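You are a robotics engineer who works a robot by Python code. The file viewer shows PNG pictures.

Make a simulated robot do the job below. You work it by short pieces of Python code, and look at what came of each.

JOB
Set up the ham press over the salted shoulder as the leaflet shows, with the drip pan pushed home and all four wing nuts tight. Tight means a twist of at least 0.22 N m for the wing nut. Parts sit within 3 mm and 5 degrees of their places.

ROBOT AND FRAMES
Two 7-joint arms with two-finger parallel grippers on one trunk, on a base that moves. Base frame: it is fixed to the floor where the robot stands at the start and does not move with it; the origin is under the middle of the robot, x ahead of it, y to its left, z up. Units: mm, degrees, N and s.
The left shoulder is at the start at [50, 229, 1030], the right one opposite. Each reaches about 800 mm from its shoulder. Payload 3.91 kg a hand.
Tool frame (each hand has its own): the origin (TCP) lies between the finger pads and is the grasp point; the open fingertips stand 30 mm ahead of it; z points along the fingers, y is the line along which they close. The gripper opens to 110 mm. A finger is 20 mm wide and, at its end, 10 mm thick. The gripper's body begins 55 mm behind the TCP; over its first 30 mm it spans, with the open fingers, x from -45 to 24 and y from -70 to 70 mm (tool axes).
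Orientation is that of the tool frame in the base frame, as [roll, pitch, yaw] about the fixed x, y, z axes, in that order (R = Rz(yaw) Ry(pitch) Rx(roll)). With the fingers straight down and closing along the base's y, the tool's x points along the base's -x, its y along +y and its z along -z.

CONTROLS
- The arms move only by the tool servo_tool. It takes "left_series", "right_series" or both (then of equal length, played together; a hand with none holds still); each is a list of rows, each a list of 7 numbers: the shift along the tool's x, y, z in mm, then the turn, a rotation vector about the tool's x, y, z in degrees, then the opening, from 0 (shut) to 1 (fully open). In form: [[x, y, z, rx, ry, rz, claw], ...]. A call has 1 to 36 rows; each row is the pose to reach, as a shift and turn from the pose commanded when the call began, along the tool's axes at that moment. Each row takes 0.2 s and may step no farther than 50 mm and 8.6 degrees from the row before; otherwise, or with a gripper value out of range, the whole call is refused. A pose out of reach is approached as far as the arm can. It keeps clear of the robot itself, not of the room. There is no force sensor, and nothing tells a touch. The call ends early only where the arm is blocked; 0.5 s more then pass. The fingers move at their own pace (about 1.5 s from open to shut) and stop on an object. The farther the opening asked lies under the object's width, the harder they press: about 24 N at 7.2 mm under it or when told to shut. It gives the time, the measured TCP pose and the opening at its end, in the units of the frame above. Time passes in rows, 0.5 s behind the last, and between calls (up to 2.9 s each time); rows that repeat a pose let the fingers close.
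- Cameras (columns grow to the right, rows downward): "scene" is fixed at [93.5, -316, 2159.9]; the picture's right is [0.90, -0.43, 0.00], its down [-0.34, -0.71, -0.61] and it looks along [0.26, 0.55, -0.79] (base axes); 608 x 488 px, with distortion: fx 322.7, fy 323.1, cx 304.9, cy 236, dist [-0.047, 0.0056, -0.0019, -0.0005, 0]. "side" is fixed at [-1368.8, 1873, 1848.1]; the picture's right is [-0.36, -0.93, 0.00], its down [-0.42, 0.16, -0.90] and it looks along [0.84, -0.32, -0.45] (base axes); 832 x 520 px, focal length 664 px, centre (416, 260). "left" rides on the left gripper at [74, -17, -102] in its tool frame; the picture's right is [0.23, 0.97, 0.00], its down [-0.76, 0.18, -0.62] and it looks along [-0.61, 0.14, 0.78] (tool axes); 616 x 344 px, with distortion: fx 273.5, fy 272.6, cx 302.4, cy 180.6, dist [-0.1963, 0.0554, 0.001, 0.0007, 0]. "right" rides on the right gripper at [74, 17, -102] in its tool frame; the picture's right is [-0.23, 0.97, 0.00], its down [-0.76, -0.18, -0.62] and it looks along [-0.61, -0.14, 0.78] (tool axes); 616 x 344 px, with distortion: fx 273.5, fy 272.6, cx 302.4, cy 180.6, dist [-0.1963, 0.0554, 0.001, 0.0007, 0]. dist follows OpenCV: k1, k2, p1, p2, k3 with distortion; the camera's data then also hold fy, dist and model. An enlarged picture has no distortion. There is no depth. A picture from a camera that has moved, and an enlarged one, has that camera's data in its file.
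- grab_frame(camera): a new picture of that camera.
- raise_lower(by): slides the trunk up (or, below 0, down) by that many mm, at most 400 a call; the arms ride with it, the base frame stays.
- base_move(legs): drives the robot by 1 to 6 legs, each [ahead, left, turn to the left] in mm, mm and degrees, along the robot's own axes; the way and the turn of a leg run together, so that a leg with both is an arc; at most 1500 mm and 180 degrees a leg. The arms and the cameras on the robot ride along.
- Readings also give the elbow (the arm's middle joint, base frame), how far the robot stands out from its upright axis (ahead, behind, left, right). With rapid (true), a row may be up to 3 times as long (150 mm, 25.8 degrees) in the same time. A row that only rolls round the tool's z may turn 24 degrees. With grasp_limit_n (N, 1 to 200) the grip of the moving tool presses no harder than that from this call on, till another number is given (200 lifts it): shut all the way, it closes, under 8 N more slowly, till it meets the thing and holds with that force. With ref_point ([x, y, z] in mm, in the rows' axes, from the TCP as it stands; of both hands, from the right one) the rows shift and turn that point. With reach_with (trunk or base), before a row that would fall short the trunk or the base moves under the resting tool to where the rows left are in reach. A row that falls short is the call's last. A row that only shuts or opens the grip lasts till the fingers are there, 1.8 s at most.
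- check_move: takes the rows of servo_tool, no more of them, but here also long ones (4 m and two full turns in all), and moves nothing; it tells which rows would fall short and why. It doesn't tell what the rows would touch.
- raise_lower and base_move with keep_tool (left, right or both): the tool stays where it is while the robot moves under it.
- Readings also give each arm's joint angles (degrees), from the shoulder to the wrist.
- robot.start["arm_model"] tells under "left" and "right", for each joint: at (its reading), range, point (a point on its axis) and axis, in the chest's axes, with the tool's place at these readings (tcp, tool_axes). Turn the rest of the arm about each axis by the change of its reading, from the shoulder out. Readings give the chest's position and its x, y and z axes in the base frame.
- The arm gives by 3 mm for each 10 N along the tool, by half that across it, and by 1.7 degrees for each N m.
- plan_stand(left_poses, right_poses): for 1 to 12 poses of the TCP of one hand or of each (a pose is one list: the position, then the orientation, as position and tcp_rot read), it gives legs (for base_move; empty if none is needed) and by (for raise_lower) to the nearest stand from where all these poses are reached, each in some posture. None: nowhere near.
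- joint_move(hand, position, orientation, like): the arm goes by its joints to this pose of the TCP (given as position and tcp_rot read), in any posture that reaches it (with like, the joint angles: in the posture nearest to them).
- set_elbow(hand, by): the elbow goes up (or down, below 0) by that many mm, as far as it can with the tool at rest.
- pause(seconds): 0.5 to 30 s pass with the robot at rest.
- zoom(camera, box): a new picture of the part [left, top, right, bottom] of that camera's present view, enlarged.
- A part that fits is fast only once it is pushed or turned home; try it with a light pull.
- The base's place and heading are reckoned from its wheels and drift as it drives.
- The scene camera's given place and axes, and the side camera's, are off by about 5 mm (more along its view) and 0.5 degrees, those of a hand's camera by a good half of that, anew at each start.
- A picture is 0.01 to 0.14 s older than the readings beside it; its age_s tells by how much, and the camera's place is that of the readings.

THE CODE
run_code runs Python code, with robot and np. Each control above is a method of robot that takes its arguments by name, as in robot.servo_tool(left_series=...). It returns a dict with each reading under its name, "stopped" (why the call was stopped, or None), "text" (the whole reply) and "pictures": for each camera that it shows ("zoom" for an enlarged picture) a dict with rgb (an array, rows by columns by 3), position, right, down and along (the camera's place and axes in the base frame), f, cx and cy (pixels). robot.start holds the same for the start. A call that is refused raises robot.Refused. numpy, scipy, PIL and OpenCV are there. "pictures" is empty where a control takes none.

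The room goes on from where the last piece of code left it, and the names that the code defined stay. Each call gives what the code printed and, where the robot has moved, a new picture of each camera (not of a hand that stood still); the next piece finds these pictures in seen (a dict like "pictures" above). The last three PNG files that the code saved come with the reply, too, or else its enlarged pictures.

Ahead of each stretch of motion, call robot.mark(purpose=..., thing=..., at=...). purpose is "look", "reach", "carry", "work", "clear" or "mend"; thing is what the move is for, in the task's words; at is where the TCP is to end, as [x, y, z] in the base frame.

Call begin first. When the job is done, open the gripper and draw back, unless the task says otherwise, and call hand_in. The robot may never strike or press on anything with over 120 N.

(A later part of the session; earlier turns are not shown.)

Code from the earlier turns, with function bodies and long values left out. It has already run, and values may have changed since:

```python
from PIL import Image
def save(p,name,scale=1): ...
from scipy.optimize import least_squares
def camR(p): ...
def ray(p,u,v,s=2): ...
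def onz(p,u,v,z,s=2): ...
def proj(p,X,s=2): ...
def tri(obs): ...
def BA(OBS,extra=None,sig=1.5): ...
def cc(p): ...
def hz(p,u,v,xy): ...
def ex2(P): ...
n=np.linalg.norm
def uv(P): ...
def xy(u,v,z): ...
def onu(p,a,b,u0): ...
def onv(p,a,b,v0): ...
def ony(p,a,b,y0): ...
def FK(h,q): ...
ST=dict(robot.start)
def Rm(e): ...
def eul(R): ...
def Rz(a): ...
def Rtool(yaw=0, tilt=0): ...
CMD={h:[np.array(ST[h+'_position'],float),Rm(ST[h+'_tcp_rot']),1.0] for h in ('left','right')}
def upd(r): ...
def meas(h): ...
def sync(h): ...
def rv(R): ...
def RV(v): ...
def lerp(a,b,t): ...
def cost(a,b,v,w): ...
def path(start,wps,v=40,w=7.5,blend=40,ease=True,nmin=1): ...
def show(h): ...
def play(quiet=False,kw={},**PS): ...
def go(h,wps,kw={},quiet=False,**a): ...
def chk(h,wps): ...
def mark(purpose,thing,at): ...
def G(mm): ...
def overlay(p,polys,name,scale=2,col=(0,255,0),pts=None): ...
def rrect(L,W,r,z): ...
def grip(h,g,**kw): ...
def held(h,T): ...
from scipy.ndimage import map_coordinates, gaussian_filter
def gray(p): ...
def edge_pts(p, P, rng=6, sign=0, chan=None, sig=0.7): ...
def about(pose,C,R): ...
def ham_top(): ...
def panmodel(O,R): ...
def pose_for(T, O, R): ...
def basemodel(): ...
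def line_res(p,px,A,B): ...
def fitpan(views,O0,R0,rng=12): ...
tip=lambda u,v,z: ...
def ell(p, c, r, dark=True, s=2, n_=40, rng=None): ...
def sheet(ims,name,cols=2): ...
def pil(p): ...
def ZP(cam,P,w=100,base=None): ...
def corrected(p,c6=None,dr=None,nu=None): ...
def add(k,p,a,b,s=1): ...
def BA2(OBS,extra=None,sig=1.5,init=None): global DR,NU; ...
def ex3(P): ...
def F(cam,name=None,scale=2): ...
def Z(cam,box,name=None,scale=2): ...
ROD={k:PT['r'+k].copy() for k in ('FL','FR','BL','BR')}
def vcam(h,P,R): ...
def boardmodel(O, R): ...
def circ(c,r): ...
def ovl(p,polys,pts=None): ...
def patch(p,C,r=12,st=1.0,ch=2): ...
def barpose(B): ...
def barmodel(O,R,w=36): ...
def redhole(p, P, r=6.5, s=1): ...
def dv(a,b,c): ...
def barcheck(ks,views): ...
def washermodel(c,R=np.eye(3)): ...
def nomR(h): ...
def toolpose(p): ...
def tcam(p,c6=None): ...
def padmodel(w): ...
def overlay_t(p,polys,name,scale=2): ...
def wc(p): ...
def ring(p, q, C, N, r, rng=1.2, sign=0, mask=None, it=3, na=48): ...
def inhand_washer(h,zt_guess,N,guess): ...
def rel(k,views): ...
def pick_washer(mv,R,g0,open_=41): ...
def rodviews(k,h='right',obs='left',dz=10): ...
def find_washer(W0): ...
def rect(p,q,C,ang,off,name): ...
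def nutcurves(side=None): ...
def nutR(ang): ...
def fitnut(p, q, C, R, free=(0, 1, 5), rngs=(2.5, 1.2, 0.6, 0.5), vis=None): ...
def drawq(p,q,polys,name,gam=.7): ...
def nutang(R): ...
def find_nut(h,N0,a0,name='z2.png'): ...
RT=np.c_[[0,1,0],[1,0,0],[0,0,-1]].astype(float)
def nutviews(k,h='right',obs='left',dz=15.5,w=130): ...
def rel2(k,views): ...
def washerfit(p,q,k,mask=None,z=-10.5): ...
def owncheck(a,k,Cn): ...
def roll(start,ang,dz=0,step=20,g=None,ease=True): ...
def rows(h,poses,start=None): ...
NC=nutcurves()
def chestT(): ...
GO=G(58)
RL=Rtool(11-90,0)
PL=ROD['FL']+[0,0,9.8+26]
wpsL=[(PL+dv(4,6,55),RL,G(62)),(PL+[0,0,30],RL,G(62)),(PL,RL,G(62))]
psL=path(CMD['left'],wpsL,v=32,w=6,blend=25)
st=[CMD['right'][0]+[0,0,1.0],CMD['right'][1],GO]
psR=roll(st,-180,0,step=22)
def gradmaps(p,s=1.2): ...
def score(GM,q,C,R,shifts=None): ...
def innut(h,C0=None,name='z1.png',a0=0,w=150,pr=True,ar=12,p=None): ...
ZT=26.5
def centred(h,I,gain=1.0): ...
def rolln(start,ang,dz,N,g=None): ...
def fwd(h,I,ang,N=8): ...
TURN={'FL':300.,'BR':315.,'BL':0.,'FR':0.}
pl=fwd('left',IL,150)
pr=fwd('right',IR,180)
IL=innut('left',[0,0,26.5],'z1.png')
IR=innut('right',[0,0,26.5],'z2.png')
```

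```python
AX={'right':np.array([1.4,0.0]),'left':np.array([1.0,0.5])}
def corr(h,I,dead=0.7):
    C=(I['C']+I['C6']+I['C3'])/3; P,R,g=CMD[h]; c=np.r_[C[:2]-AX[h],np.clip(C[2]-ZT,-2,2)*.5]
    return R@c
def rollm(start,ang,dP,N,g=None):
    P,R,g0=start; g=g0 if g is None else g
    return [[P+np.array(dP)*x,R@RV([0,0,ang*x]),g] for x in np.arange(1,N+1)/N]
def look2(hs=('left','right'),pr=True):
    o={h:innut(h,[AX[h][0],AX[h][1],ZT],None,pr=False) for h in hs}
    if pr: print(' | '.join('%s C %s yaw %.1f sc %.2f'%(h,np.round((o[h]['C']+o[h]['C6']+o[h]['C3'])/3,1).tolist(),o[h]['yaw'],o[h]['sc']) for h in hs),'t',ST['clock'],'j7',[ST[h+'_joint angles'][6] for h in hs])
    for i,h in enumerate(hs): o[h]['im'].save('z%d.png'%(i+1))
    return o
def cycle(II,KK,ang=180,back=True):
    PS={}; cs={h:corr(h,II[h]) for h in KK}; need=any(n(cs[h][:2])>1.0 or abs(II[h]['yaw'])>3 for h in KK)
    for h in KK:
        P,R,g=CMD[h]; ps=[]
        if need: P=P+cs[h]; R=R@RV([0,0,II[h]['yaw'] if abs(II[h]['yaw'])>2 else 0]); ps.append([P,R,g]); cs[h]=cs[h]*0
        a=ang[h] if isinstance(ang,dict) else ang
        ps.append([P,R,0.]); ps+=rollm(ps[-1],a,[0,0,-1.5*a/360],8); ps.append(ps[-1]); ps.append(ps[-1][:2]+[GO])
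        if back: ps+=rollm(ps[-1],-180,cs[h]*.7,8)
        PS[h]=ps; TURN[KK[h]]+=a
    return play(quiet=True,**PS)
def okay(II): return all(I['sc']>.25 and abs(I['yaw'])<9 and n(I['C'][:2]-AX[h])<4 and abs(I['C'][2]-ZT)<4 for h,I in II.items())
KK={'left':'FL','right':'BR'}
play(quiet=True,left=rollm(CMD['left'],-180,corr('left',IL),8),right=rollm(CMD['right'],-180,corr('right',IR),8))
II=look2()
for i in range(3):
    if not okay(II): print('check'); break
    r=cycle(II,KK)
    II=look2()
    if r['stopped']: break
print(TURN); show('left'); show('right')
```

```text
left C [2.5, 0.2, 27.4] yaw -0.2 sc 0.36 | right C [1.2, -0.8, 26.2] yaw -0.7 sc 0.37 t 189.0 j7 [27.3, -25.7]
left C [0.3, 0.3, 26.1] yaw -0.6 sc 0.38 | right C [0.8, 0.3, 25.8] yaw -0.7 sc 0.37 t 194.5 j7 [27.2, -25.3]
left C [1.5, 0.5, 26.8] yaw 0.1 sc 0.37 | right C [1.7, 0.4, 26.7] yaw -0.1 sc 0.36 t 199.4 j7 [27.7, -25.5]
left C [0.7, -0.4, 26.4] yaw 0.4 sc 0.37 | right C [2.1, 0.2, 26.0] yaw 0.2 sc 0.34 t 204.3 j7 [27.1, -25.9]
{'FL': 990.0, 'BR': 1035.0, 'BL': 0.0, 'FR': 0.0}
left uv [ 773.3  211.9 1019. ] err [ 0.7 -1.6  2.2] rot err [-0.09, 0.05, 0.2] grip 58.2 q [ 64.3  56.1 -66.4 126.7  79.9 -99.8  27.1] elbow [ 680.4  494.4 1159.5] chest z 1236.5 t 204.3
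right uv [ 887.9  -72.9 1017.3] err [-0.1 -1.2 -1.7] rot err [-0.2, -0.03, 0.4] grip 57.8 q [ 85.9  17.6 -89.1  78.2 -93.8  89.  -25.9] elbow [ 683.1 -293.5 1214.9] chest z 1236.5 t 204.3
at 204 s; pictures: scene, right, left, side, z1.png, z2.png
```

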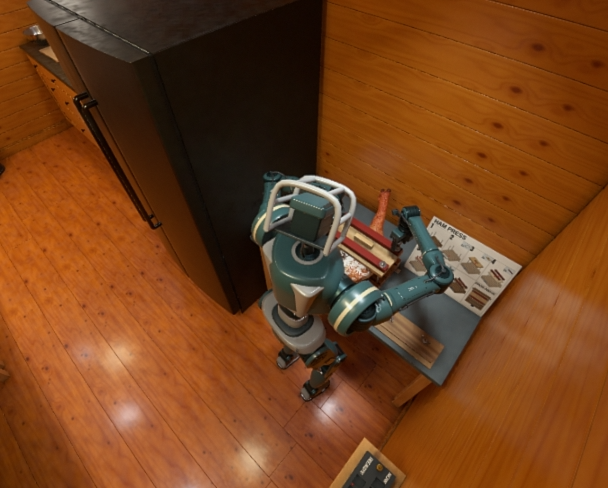

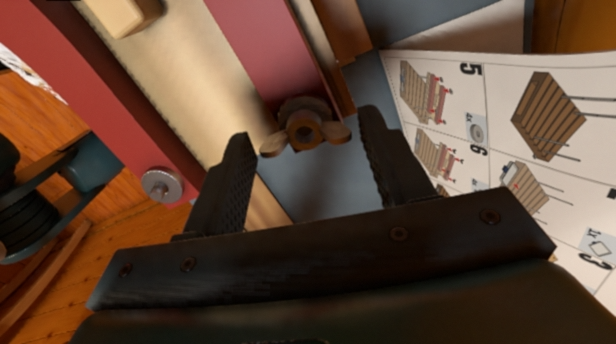

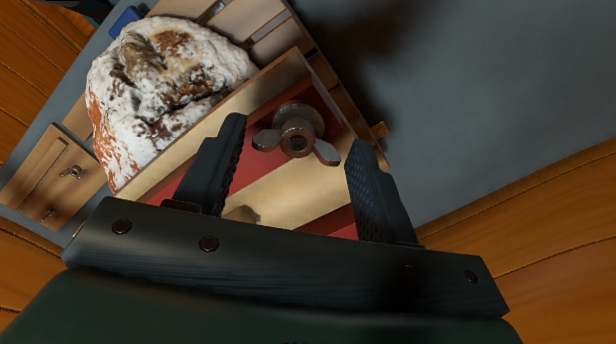

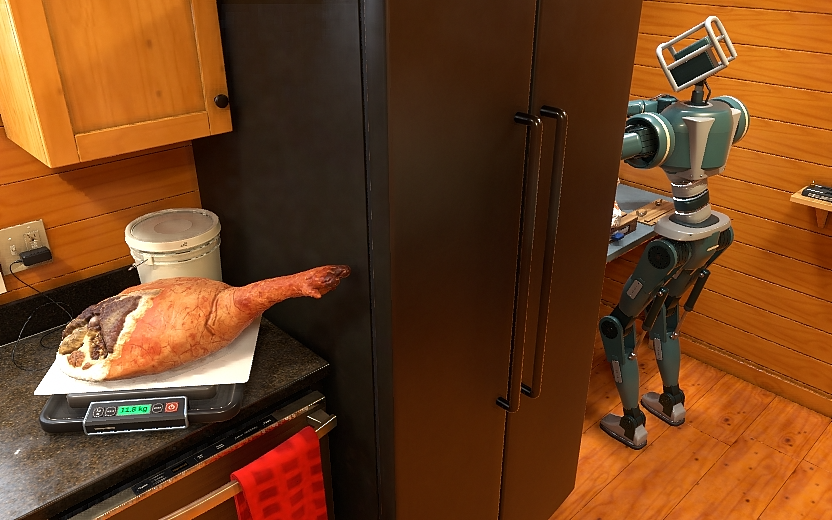

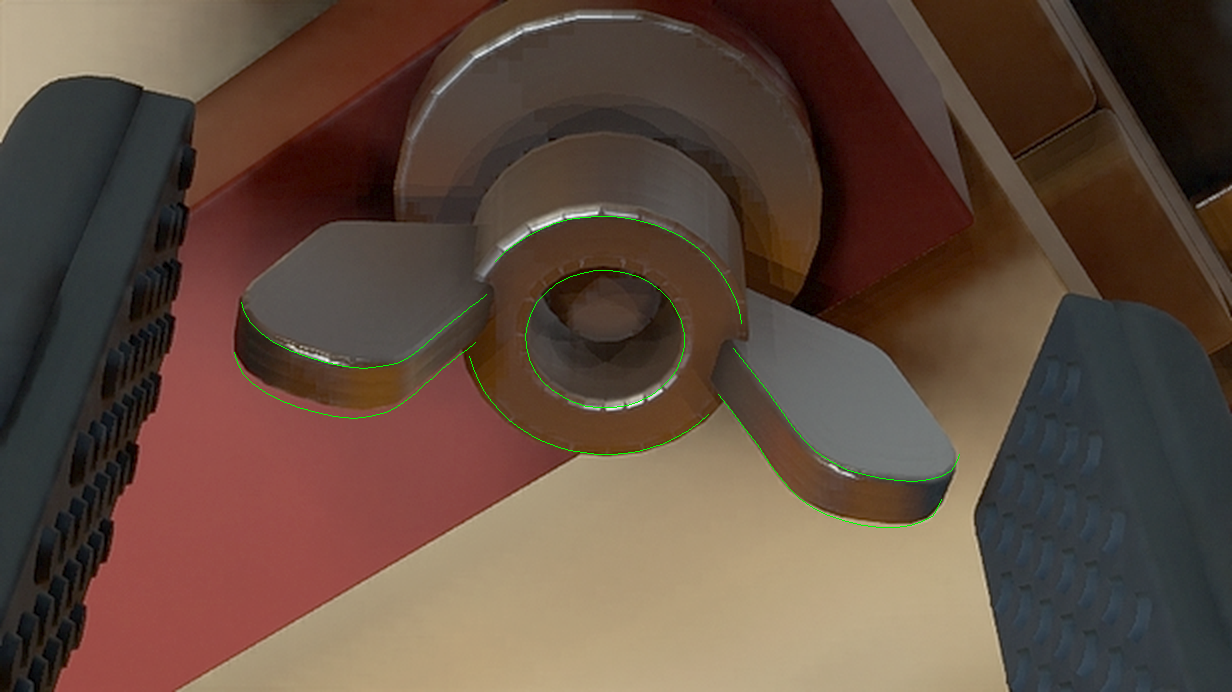

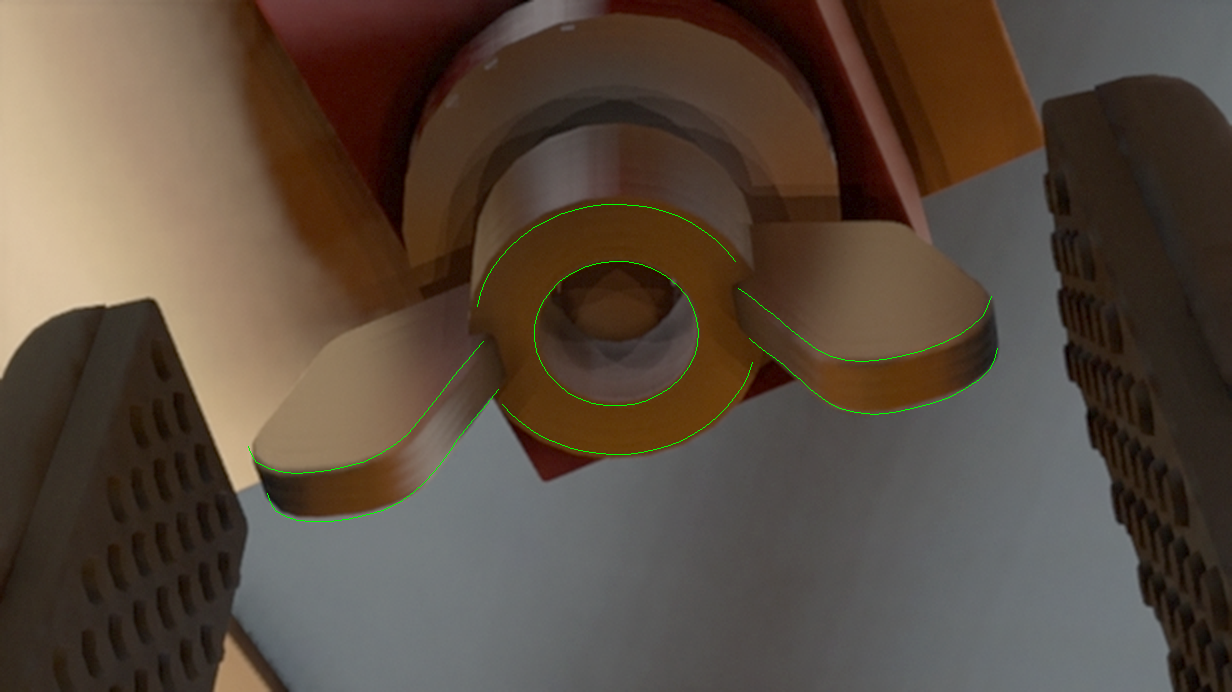

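```python
def gap(I,h):
    p,q=I['p'],I['q']; C=I['C']; best=(-1,)
    GM=gradmaps(p,1.0); t=np.radians(np.arange(-75,76,3)); az=np.arctan2(q['position'][1]-C[1],q['position'][0]-C[0])
    def sc(X):
        x=proj(q,X,1); T=np.gradient(x,axis=0); T/=n(T,axis=1)[:,None]; ok=x[:,1]>1
        gx=np.array([map_coordinates(g,[x[:,1]-.5,x[:,0]-.5],order=1) for g in GM[0]]); gy=np.array([map_coordinates(g,[x[:,1]-.5,x[:,0]-.5],order=1) for g in GM[1]])
        return np.minimum(np.sqrt(((gx*-T[:,1]+gy*T[:,0])**2).sum(0)),.4).mean()
    ds=np.arange(-3,12,.1); tt=np.radians(np.arange(140,221,4))
    s=[sc(C+np.c_[4*np.cos(tt+az),4*np.sin(tt+az),0*tt+d]) for d in ds]; pk=[round(ds[i],1) for i in np.argsort(s)[::-1] if 0<i<len(s)-1 and s[i]>=max(s[i-1],s[i+1])][:3]
    ds=np.arange(8,24,.1)
    s=[max(sc(C+np.c_[15.9*np.cos(t+az),15.9*np.sin(t+az)+y,0*t+d]) for y in (-.6,-.3,0,.3,.6)) for d in ds]; pw=[round(ds[i],1) for i in np.argsort(s)[::-1] if 0<i<len(s)-1 and s[i]>=max(s[i-1],s[i+1])][:3]
    print(h,'rod tip under hub top',pk,'washer under hub top',pw,'turned',TURN[KK[h]],'count says',round(11-TURN[KK[h]]/240,1))
for h in KK: gap(II[h],h)
for i in range(4):
    if not okay(II): print('check'); break
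    r=cycle(II,KK)
    II=look2()
    if r['stopped']: break
for h in KK: gap(II[h],h)
```

```text
left rod tip under hub top [np.float64(-2.9), np.float64(-2.7), np.float64(-1.3)] washer under hub top [np.float64(19.3), np.float64(18.5), np.float64(18.8)] turned 990.0 count says 6.9
right rod tip under hub top [np.float64(-2.0), np.float64(-2.2), np.float64(-2.3)] washer under hub top [np.float64(14.6), np.float64(16.7), np.float64(16.9)] turned 1035.0 count says 6.7
left C [1.5, 1.1, 26.4] yaw 0.7 sc 0.36 | right C [0.9, -0.9, 26.5] yaw -0.4 sc 0.36 t 209.0 j7 [27.8, -25.6]
left C [0.4, 0.1, 26.8] yaw 0.7 sc 0.37 | right C [0.5, 1.0, 26.5] yaw 0.1 sc 0.35 t 214.1 j7 [27.3, -25.3]
left C [0.2, 1.3, 26.7] yaw 0.7 sc 0.36 | right C [0.8, 0.3, 26.1] yaw 0.2 sc 0.33 t 219.0 j7 [27.6, -25.6]
left C [1.8, -0.6, 26.6] yaw 0.6 sc 0.36 | right C [2.3, -1.0, 25.2] yaw -0.0 sc 0.33 t 224.2 j7 [27.1, -25.8]
left rod tip under hub top [np.float64(-1.2), np.float64(-0.9), np.float64(-1.1)] washer under hub top [np.float64(16.0), np.float64(15.7), np.float64(15.8)] turned 1710.0 count says 3.9
right rod tip under hub top [np.float64(-1.8), np.float64(-1.7), np.float64(3.8)] washer under hub top [np.float64(18.2), np.float64(18.3), np.float64(18.0)] turned 1755.0 count says 3.7
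at 224 s; pictures: scene, right, left, side, z1.png, z2.png
```

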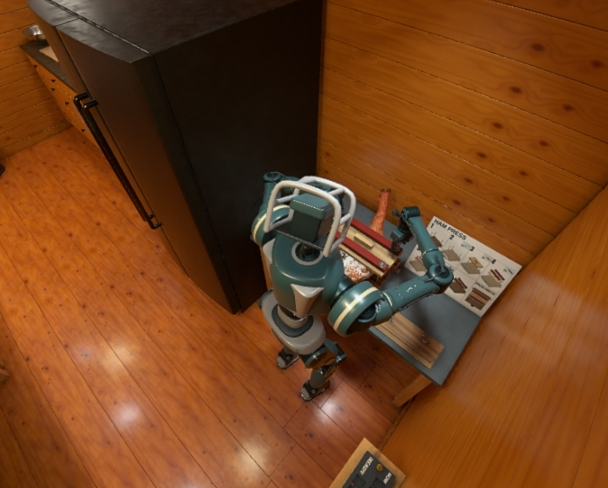

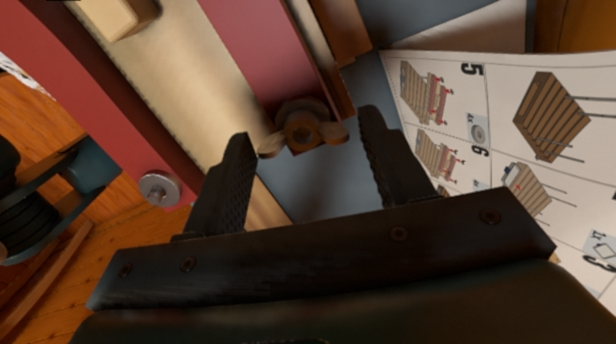

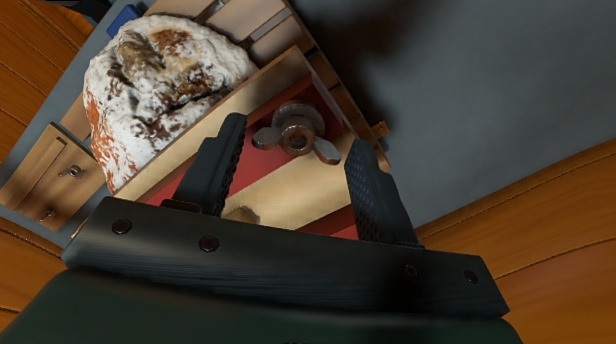

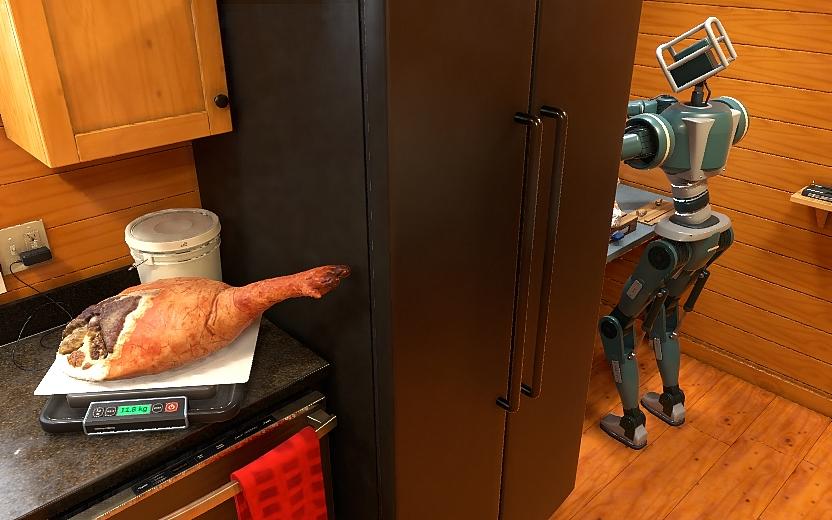

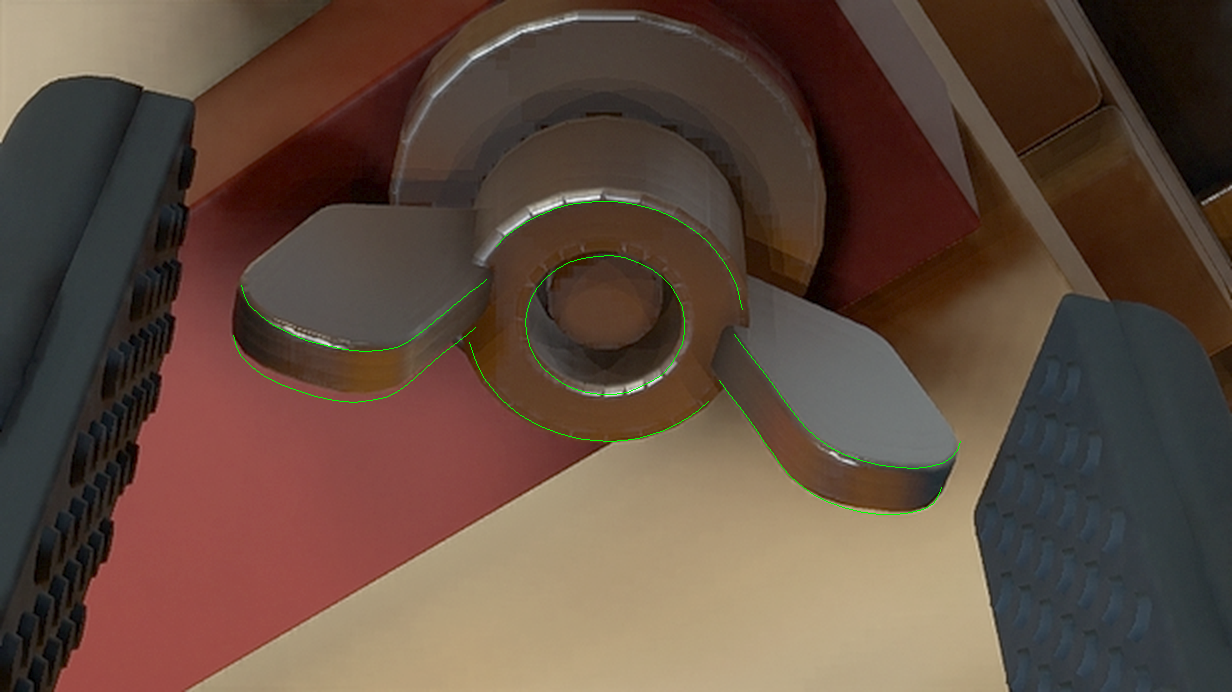

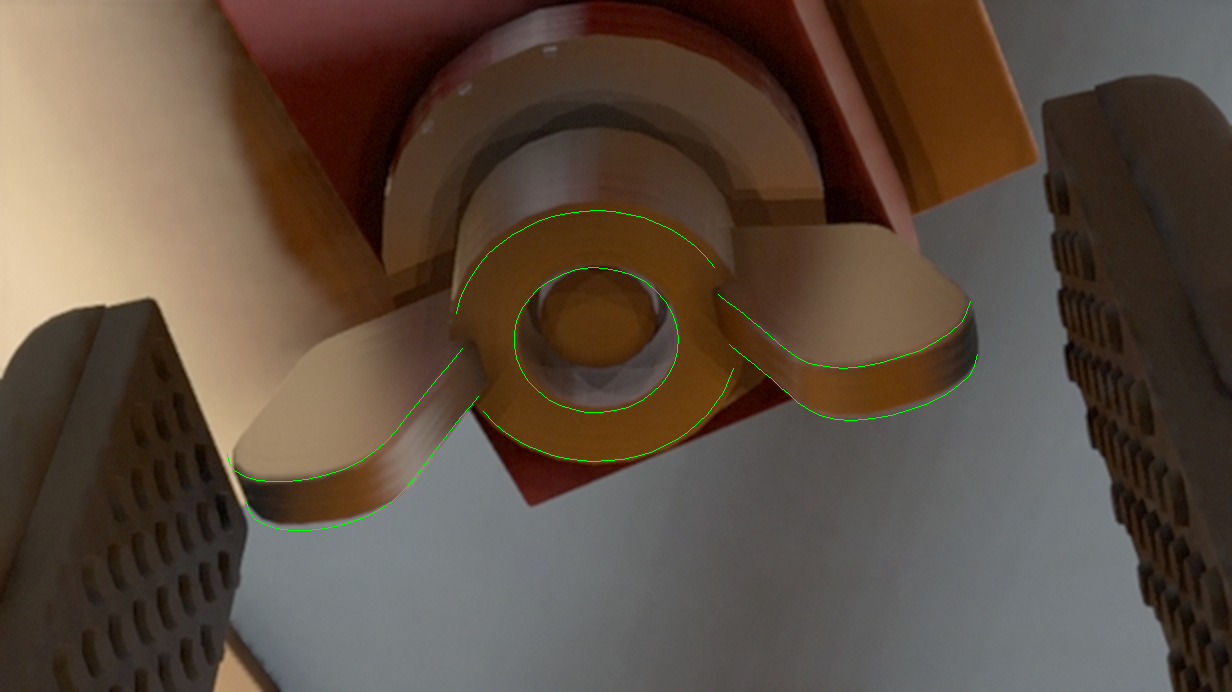

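```python
for i in range(2):
    if not okay(II): print('check'); break
    r=cycle(II,KK)
    II=look2()
    if r['stopped']: break
def turn(II,KK,ang,N=8,grip_=True):
    PS={}; need=grip_ and any(n(corr(h,II[h])[:2])>1.0 or abs(II[h]['yaw'])>3 for h in KK)
    for h in KK:
        P,R,g=CMD[h]; ps=[]
        if need: P=P+corr(h,II[h]); R=R@RV([0,0,II[h]['yaw'] if abs(II[h]['yaw'])>2 else 0]); ps.append([P,R,g])
        a=ang[h] if isinstance(ang,dict) else ang
        if grip_: ps.append([P,R,0.])
        ps+=rollm([P,R,0.],a,[0,0,-1.5*a/360],N); PS[h]=ps; TURN[KK[h]]+=a
    r=play(quiet=True,**PS)
    for h in KK:
        P,R=meas(h); print(h,KK[h],'turned',TURN[KK[h]],'lag',np.round(-rv(CMD[h][1].T@R),2).tolist(),'pos err',uv(P-CMD[h][0]),'grip',ST[h+'_grip_width'],'j7',ST[h+'_joint angles'][6])
    return r
if okay(II):
    turn(II,KK,180)
    II=look2(); FG={h:F(h) for h in KK}
    play(quiet=True,**{h:[CMD[h][:2]+[GO]] for h in KK})
    for h in KK: P,R=meas(h); print(h,'released lag',np.round(-rv(CMD[h][1].T@R),2).tolist(),'j7',ST[h+'_joint angles'][6])
    FO={h:F(h) for h in KK}; II=look2()
    for h in KK: gap(II[h],h)
```

```text
left C [-0.3, 0.8, 25.6] yaw -11.8 sc 0.21 | right C [3.2, 0.1, 24.6] yaw -4.9 sc 0.23 t 229.5 j7 [27.7, -25.8]
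check
at 229 s; pictures: scene, side, z1.png, z2.png
```

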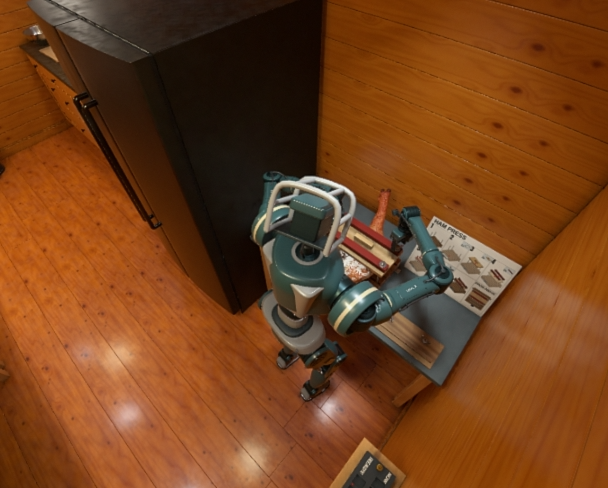

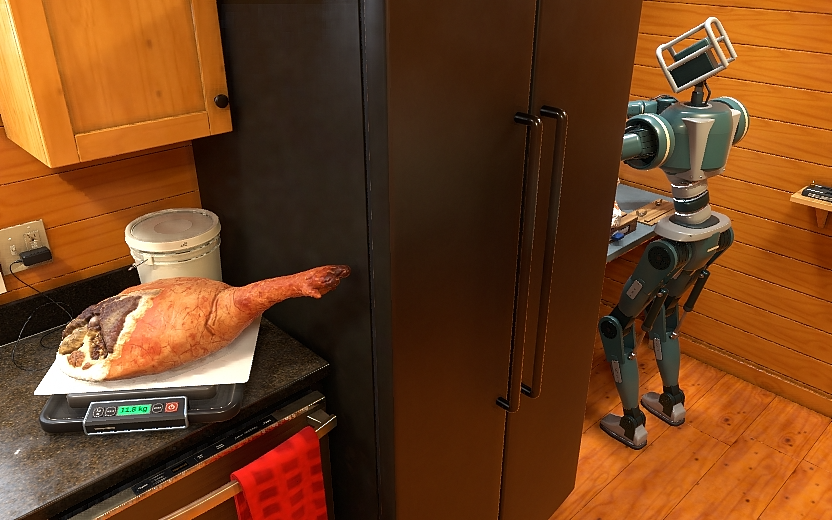

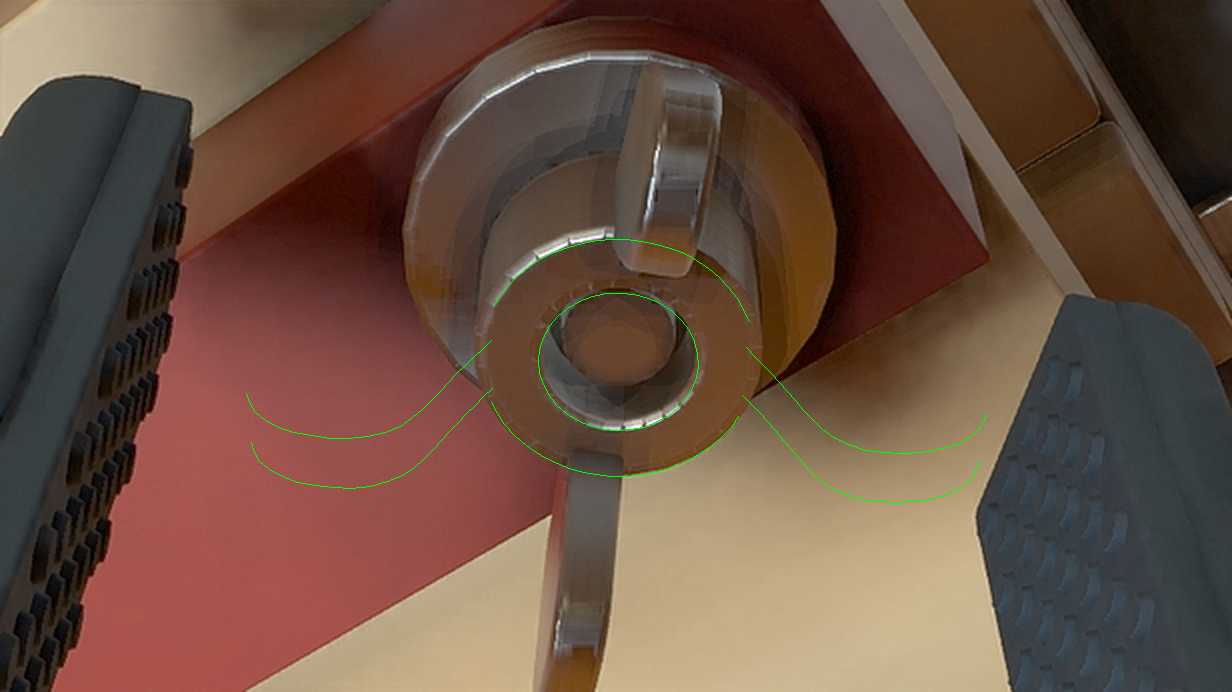

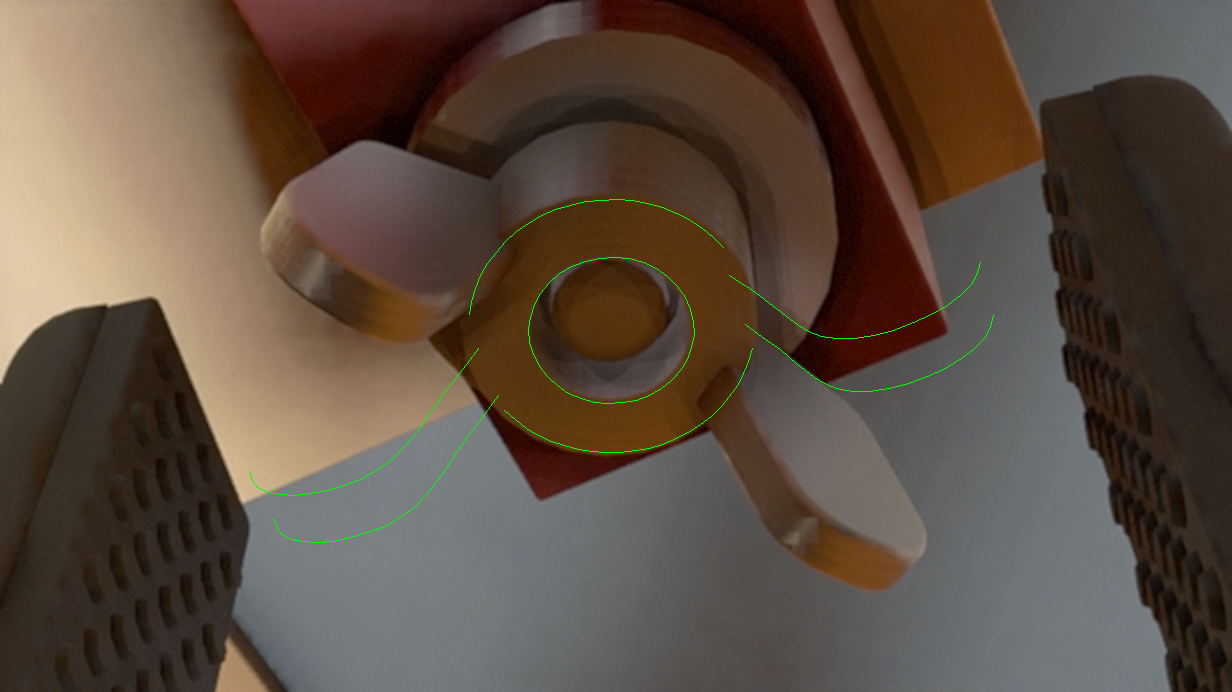

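```python
IL=innut('left',[1,.5,26.5],'z1.png',a0=-90,ar=15); IR=innut('right',[1.4,0,26.5],'z2.png',a0=-130,ar=15)
for h,I in (('left',IL),('right',IR)): gap(I,h)
b=F('scene'); ims=[]
for k in ('FL','BR'):
    p=ZP('scene',ROD[k],50,b); ims.append(drawq(p,cc(p),[],None,.7).resize((608,488)))
im=Image.new('RGB',(1216,488)); [im.paste(x,(608*i,0)) for i,x in enumerate(ims)]; im.save('z3.png')
print(r['text'])
```

```text
left nut: 3dof [-0.8, 1.0, 26.5] 4dof [-0.3, 0.9, 25.8] yaw -92.7 res 0.057 | 6dof [-0.6, 1.0, 26.1] [0.3, -0.5, -92.7] sc 0.37
right nut: 3dof [2.1, -0.1, 26.5] 4dof [1.7, -0.3, 27.3] yaw -135.4 res 0.111 | 6dof [1.9, -0.4, 26.7] [2.2, 1.3, -135.1] sc 0.34
left rod tip under hub top [np.float64(-0.9), np.float64(-1.1), np.float64(-1.0)] washer under hub top [np.float64(15.7), np.float64(14.6), np.float64(14.2)] turned 1890.0 count says 3.1
right rod tip under hub top [np.float64(-2.1), np.float64(-2.2), np.float64(-2.4)] washer under hub top [np.float64(12.4), np.float64(17.4), np.float64(17.6)] turned 1935.0 count says 2.9
clock: 229.5
left_position: [635.9, 487.0, 1014.7]
left_tcp_rot: [179.8, 0.1, 153.3]
left_grip_width: 58.3
left_joint angles: [65.2, 56.5, -67.7, 127.3, 79.8, -99.0, 27.7]
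left_elbow: [446.4, 716.3, 1162.3]
right_position: [850.7, 265.2, 1014.3]
right_tcp_rot: [-179.9, 0.1, 99.1]
right_grip_width: 57.7
right_joint angles: [86.1, 17.5, -89.1, 77.9, -93.6, 89.1, -25.8]
right_elbow: [747.2, -16.7, 1211.8]
left joints allow a turn about the tool's z of: [200.0, -150.0]
right joints allow a turn about the tool's z of: [200.0, -140.0]
trunk travel left (down, up): [-453.0, 50.0]
robot x, y, heading: [335.5, 200.1, 12.9]
stands out: [574.0, 295.0, 543.0, 364.0]
chest position: [336.0, 201.3, 1232.1]
chest axes: [[0.9748, 0.2233, 0.0001], [-0.2233, 0.9748, 0.0], [0.0, 0.0, 1.0]]
at 229 s; pictures: z1.png, z2.png, z3.png
```

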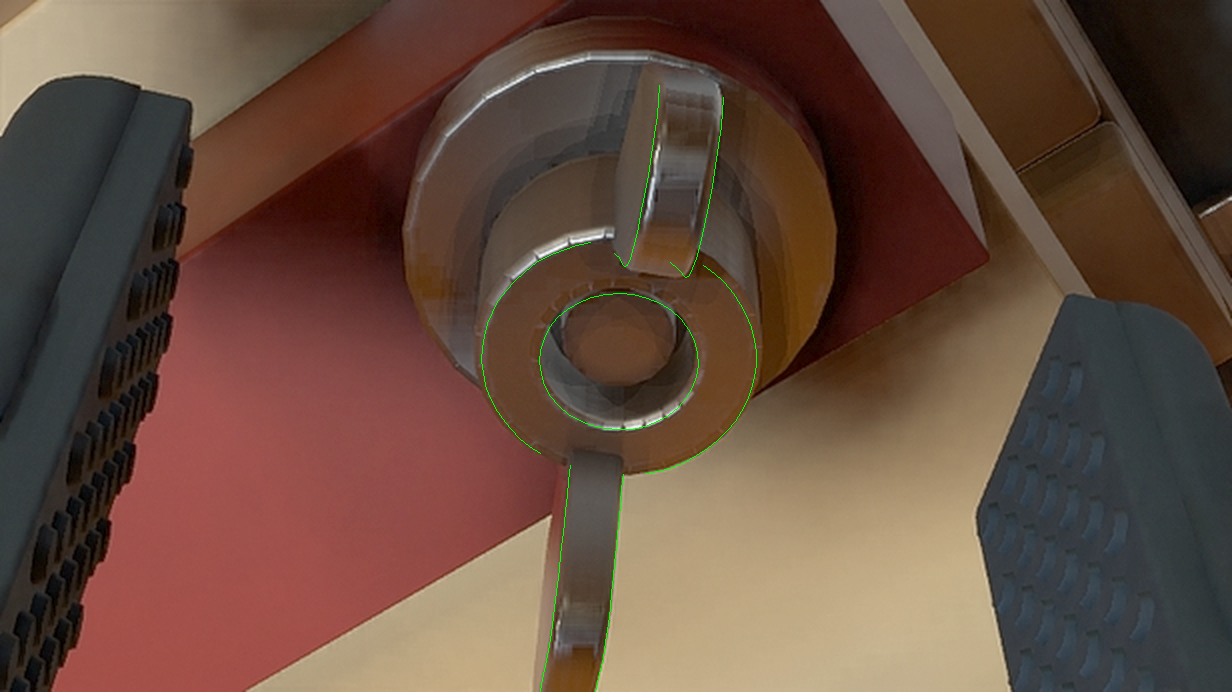

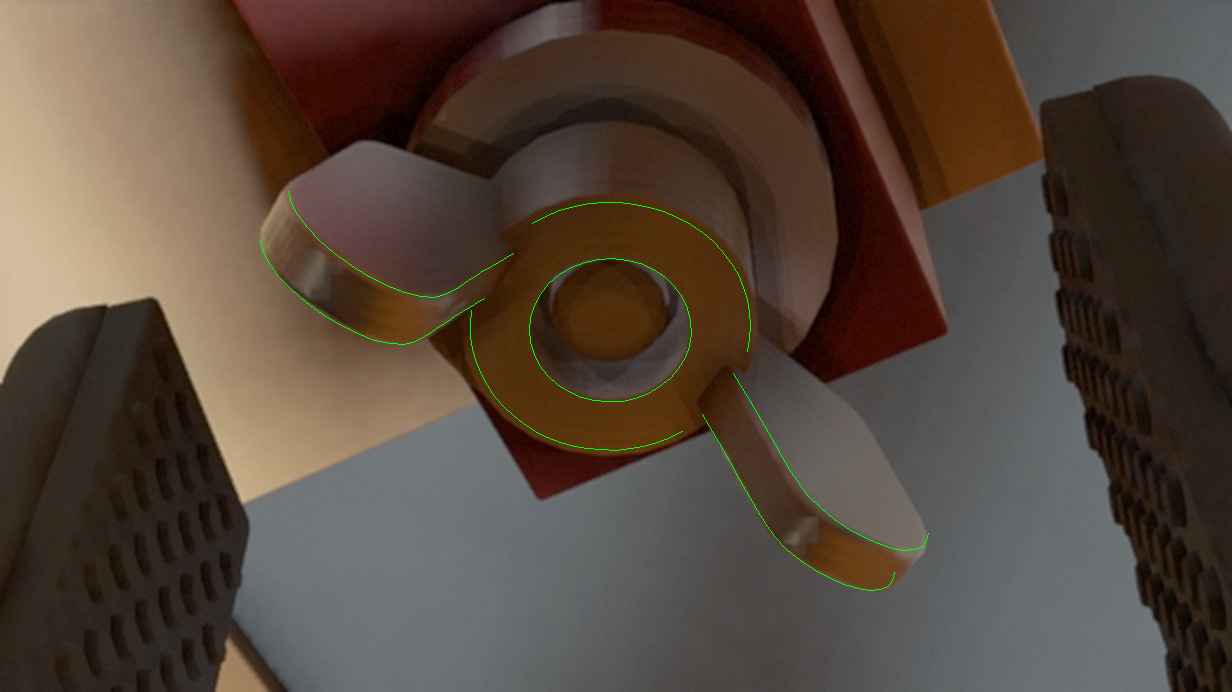

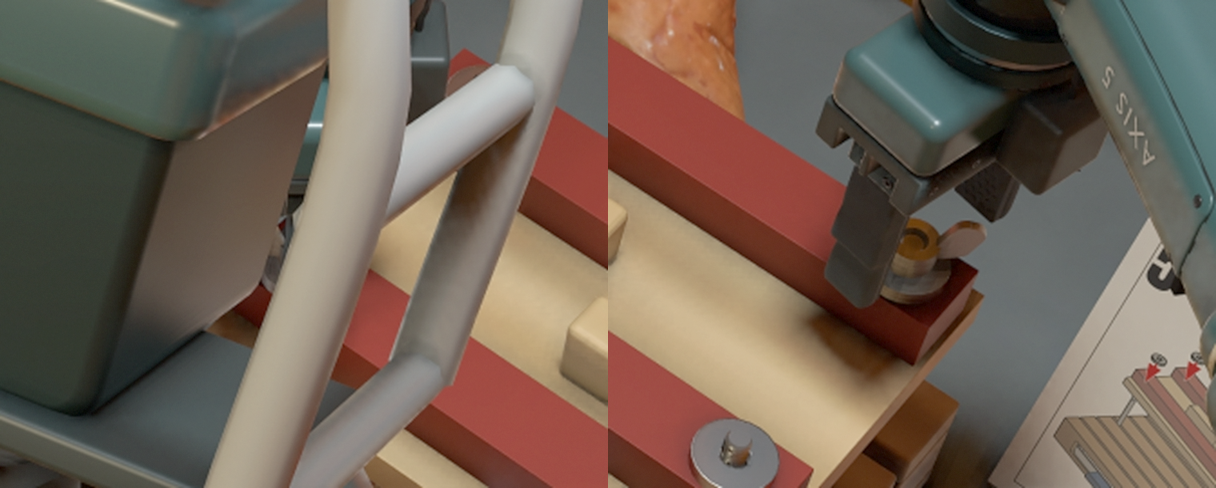

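```python
TURN['FL']=1710+180-92.7; TURN['BR']=1755+180-135.4
def wide(h,I): 
    C=(I['C']+I['C6']+I['C3'])/3; return CMD[h][1]@np.r_[C[:2]-AX[h],0]
play(quiet=True,left=rollm(CMD['left'],87.3,wide('left',IL),5),right=rollm(CMD['right'],44.6,wide('right',IR),5))
II=look2()
for h in KK: gap(II[h],h)
```

```text
left C [1.9, -1.3, 25.7] yaw -0.5 sc 0.39 | right C [1.7, 0.8, 27.3] yaw 1.1 sc 0.36 t 230.9 j7 [-59.8, 19.1]
left rod tip under hub top [np.float64(3.1), np.float64(3.0), np.float64(2.9)] washer under hub top [np.float64(13.1), np.float64(17.1), np.float64(14.5)] turned 1797.3 count says 3.5
right rod tip under hub top [np.float64(3.1), np.float64(3.2), np.float64(3.3)] washer under hub top [np.float64(13.6), np.float64(19.0), np.float64(18.6)] turned 1799.6 count says 3.5
at 231 s; pictures: scene, right, left, side, z1.png, z2.png
```

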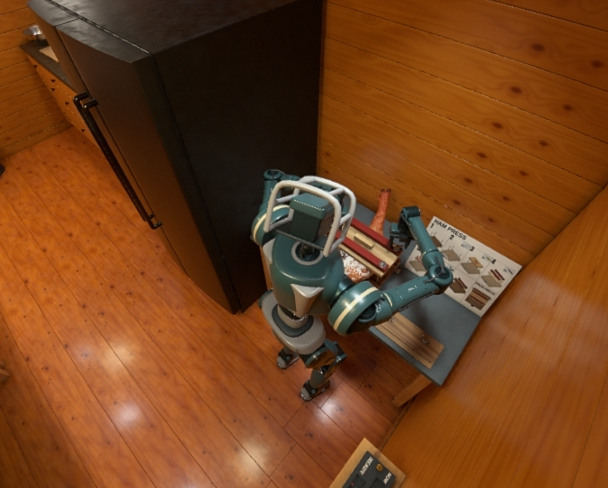

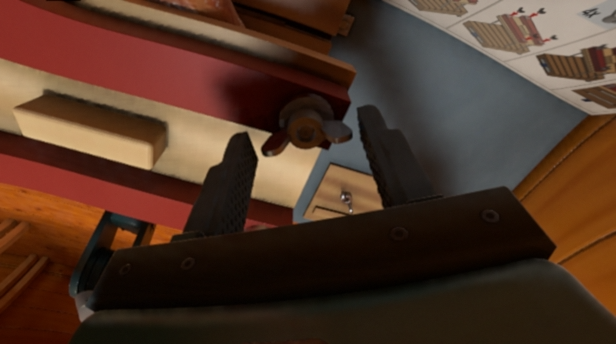

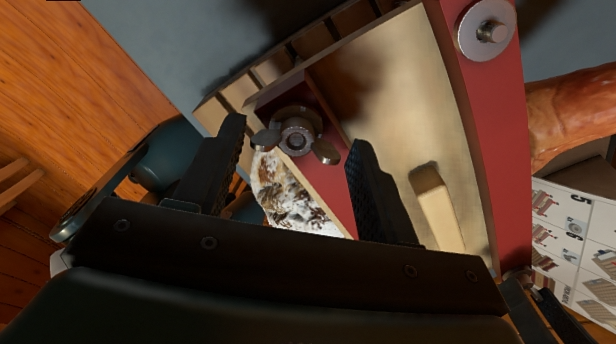

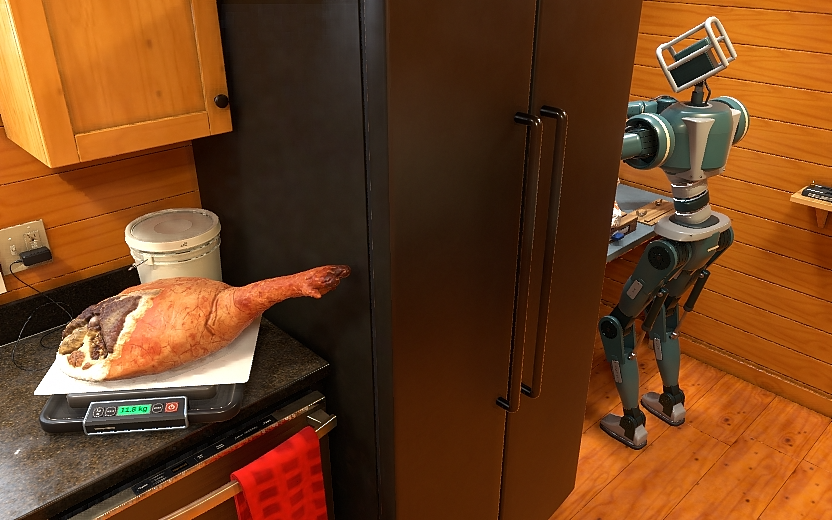

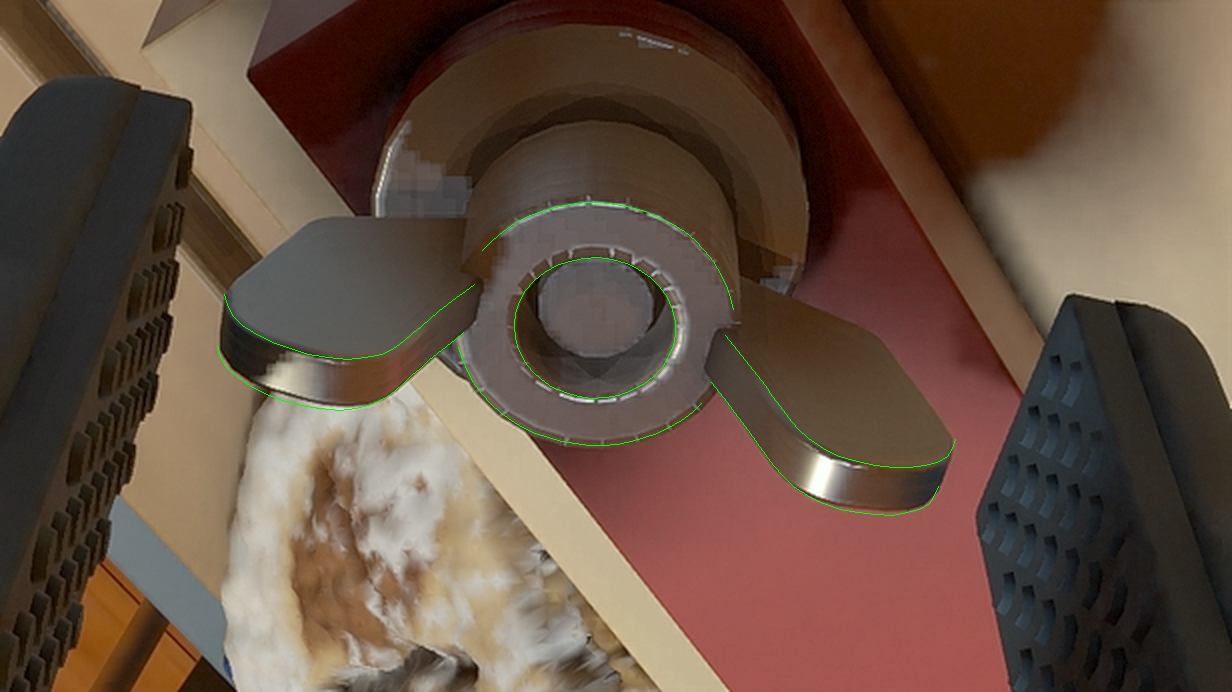

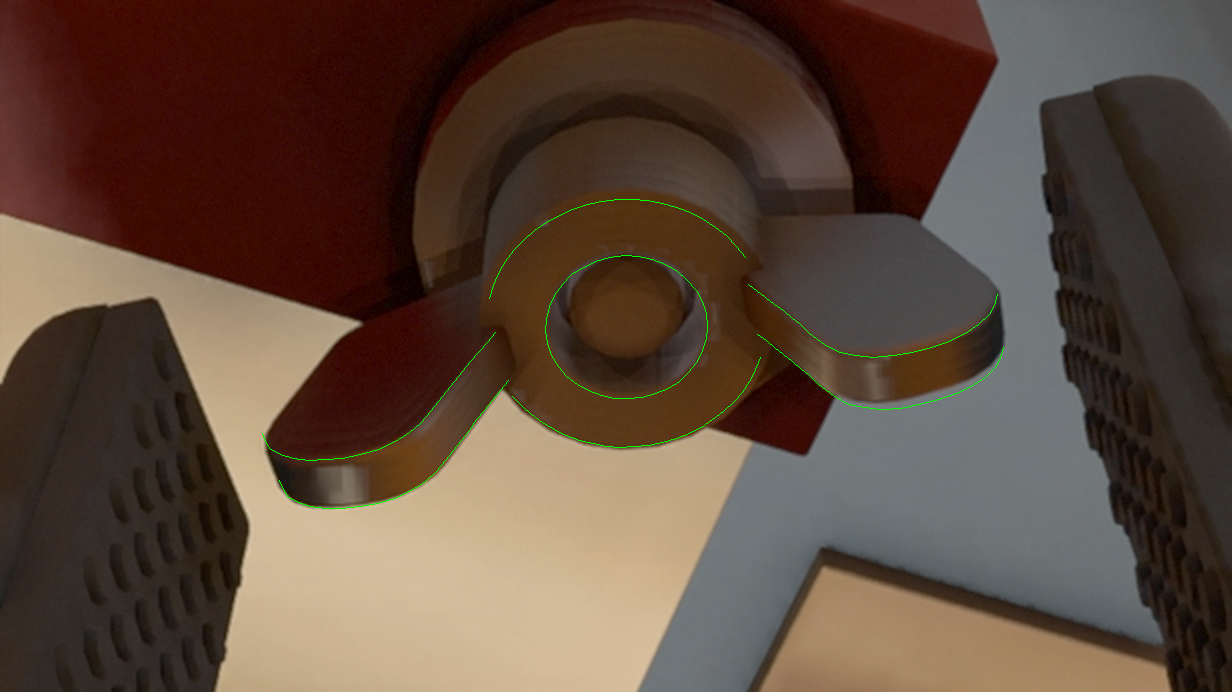

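```python
b=F('left'); print(proj(cc(b),ROD['BR'],1))
p=ZP('left',ROD['BR']+[0,0,-3],50,b); drawq(p,cc(p),[],'z1.png',.55)
p=ZP('left',ROD['BL']+[0,0,-5],100,b); drawq(p,cc(p),[circ(ROD['BL'],4),circ(ROD['BL']-[0,0,10.5],15.6)],'z2.png',.7)
```

```text
[521.5 285.1]
at 231 s; pictures: z1.png, z2.png
```

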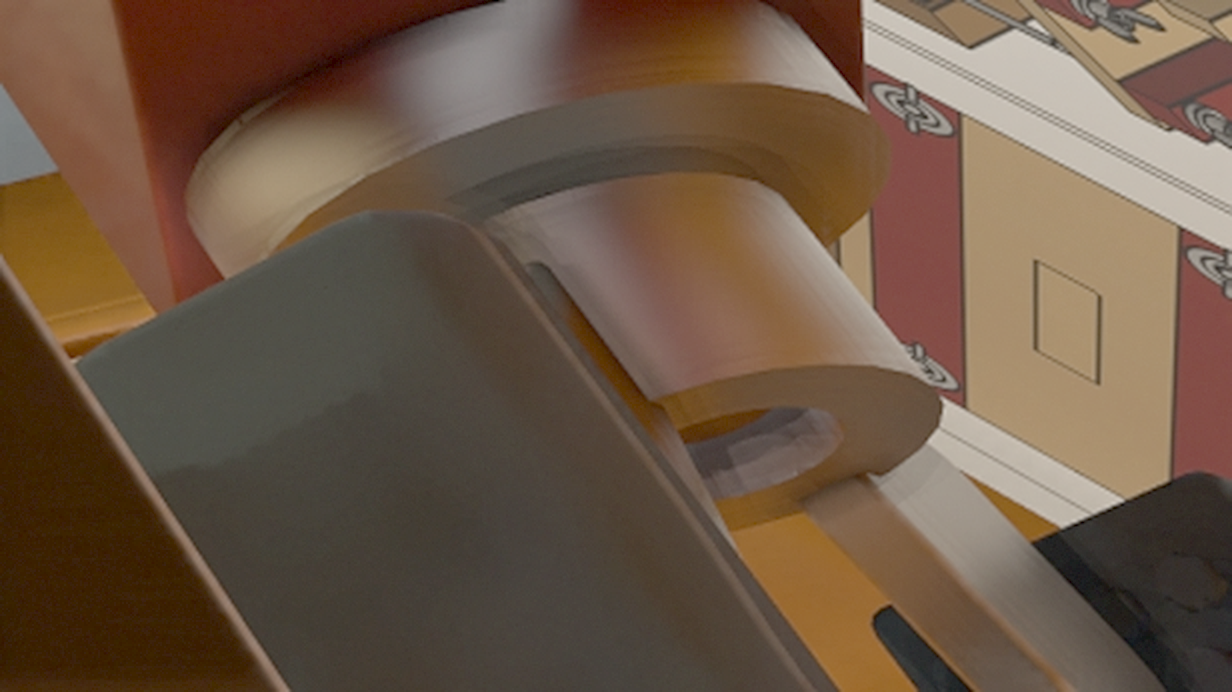

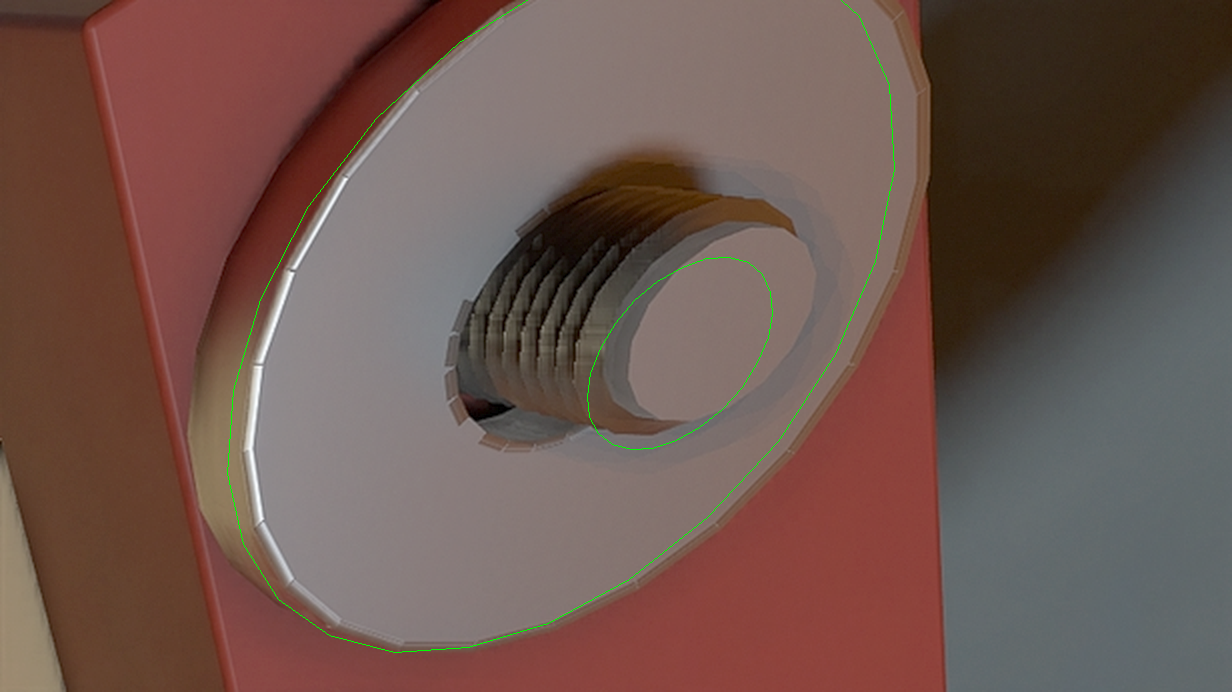

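```python
p=ZP('left',ROD['BR']+[0,0,-3],50,b); q=cc(p)
def fitc(q,pts,r,C0,free):
    t=np.linspace(0,2*np.pi,720); 
    def f(x):
        C=np.array(C0,float); C[free]+=x; X=proj(q,C+np.c_[r*np.cos(t),r*np.sin(t),0*t]); return [n(X-np.array(a),axis=1).min() for a in pts]
    s=least_squares(f,np.zeros(len(free))+.01,diff_step=None,x_scale=1,jac='3-point'); C=np.array(C0,float); C[free]+=s.x; return C,np.round(s.fun,1)
Ct=onz(q,750,452,ROD['BR'][2]+3.3); print(uv(Ct-ROD['BR']))
drawq(p,q,[circ(Ct,10),circ(Ct,5.3),circ(Ct-[0,0,12],10),circ(Ct-[0,0,12],16),circ(Ct-[0,0,14],16)],'z1.png',.55)
```

```text
[ 2.5 -1.1  3.3]
at 231 s; pictures: z1.png
```

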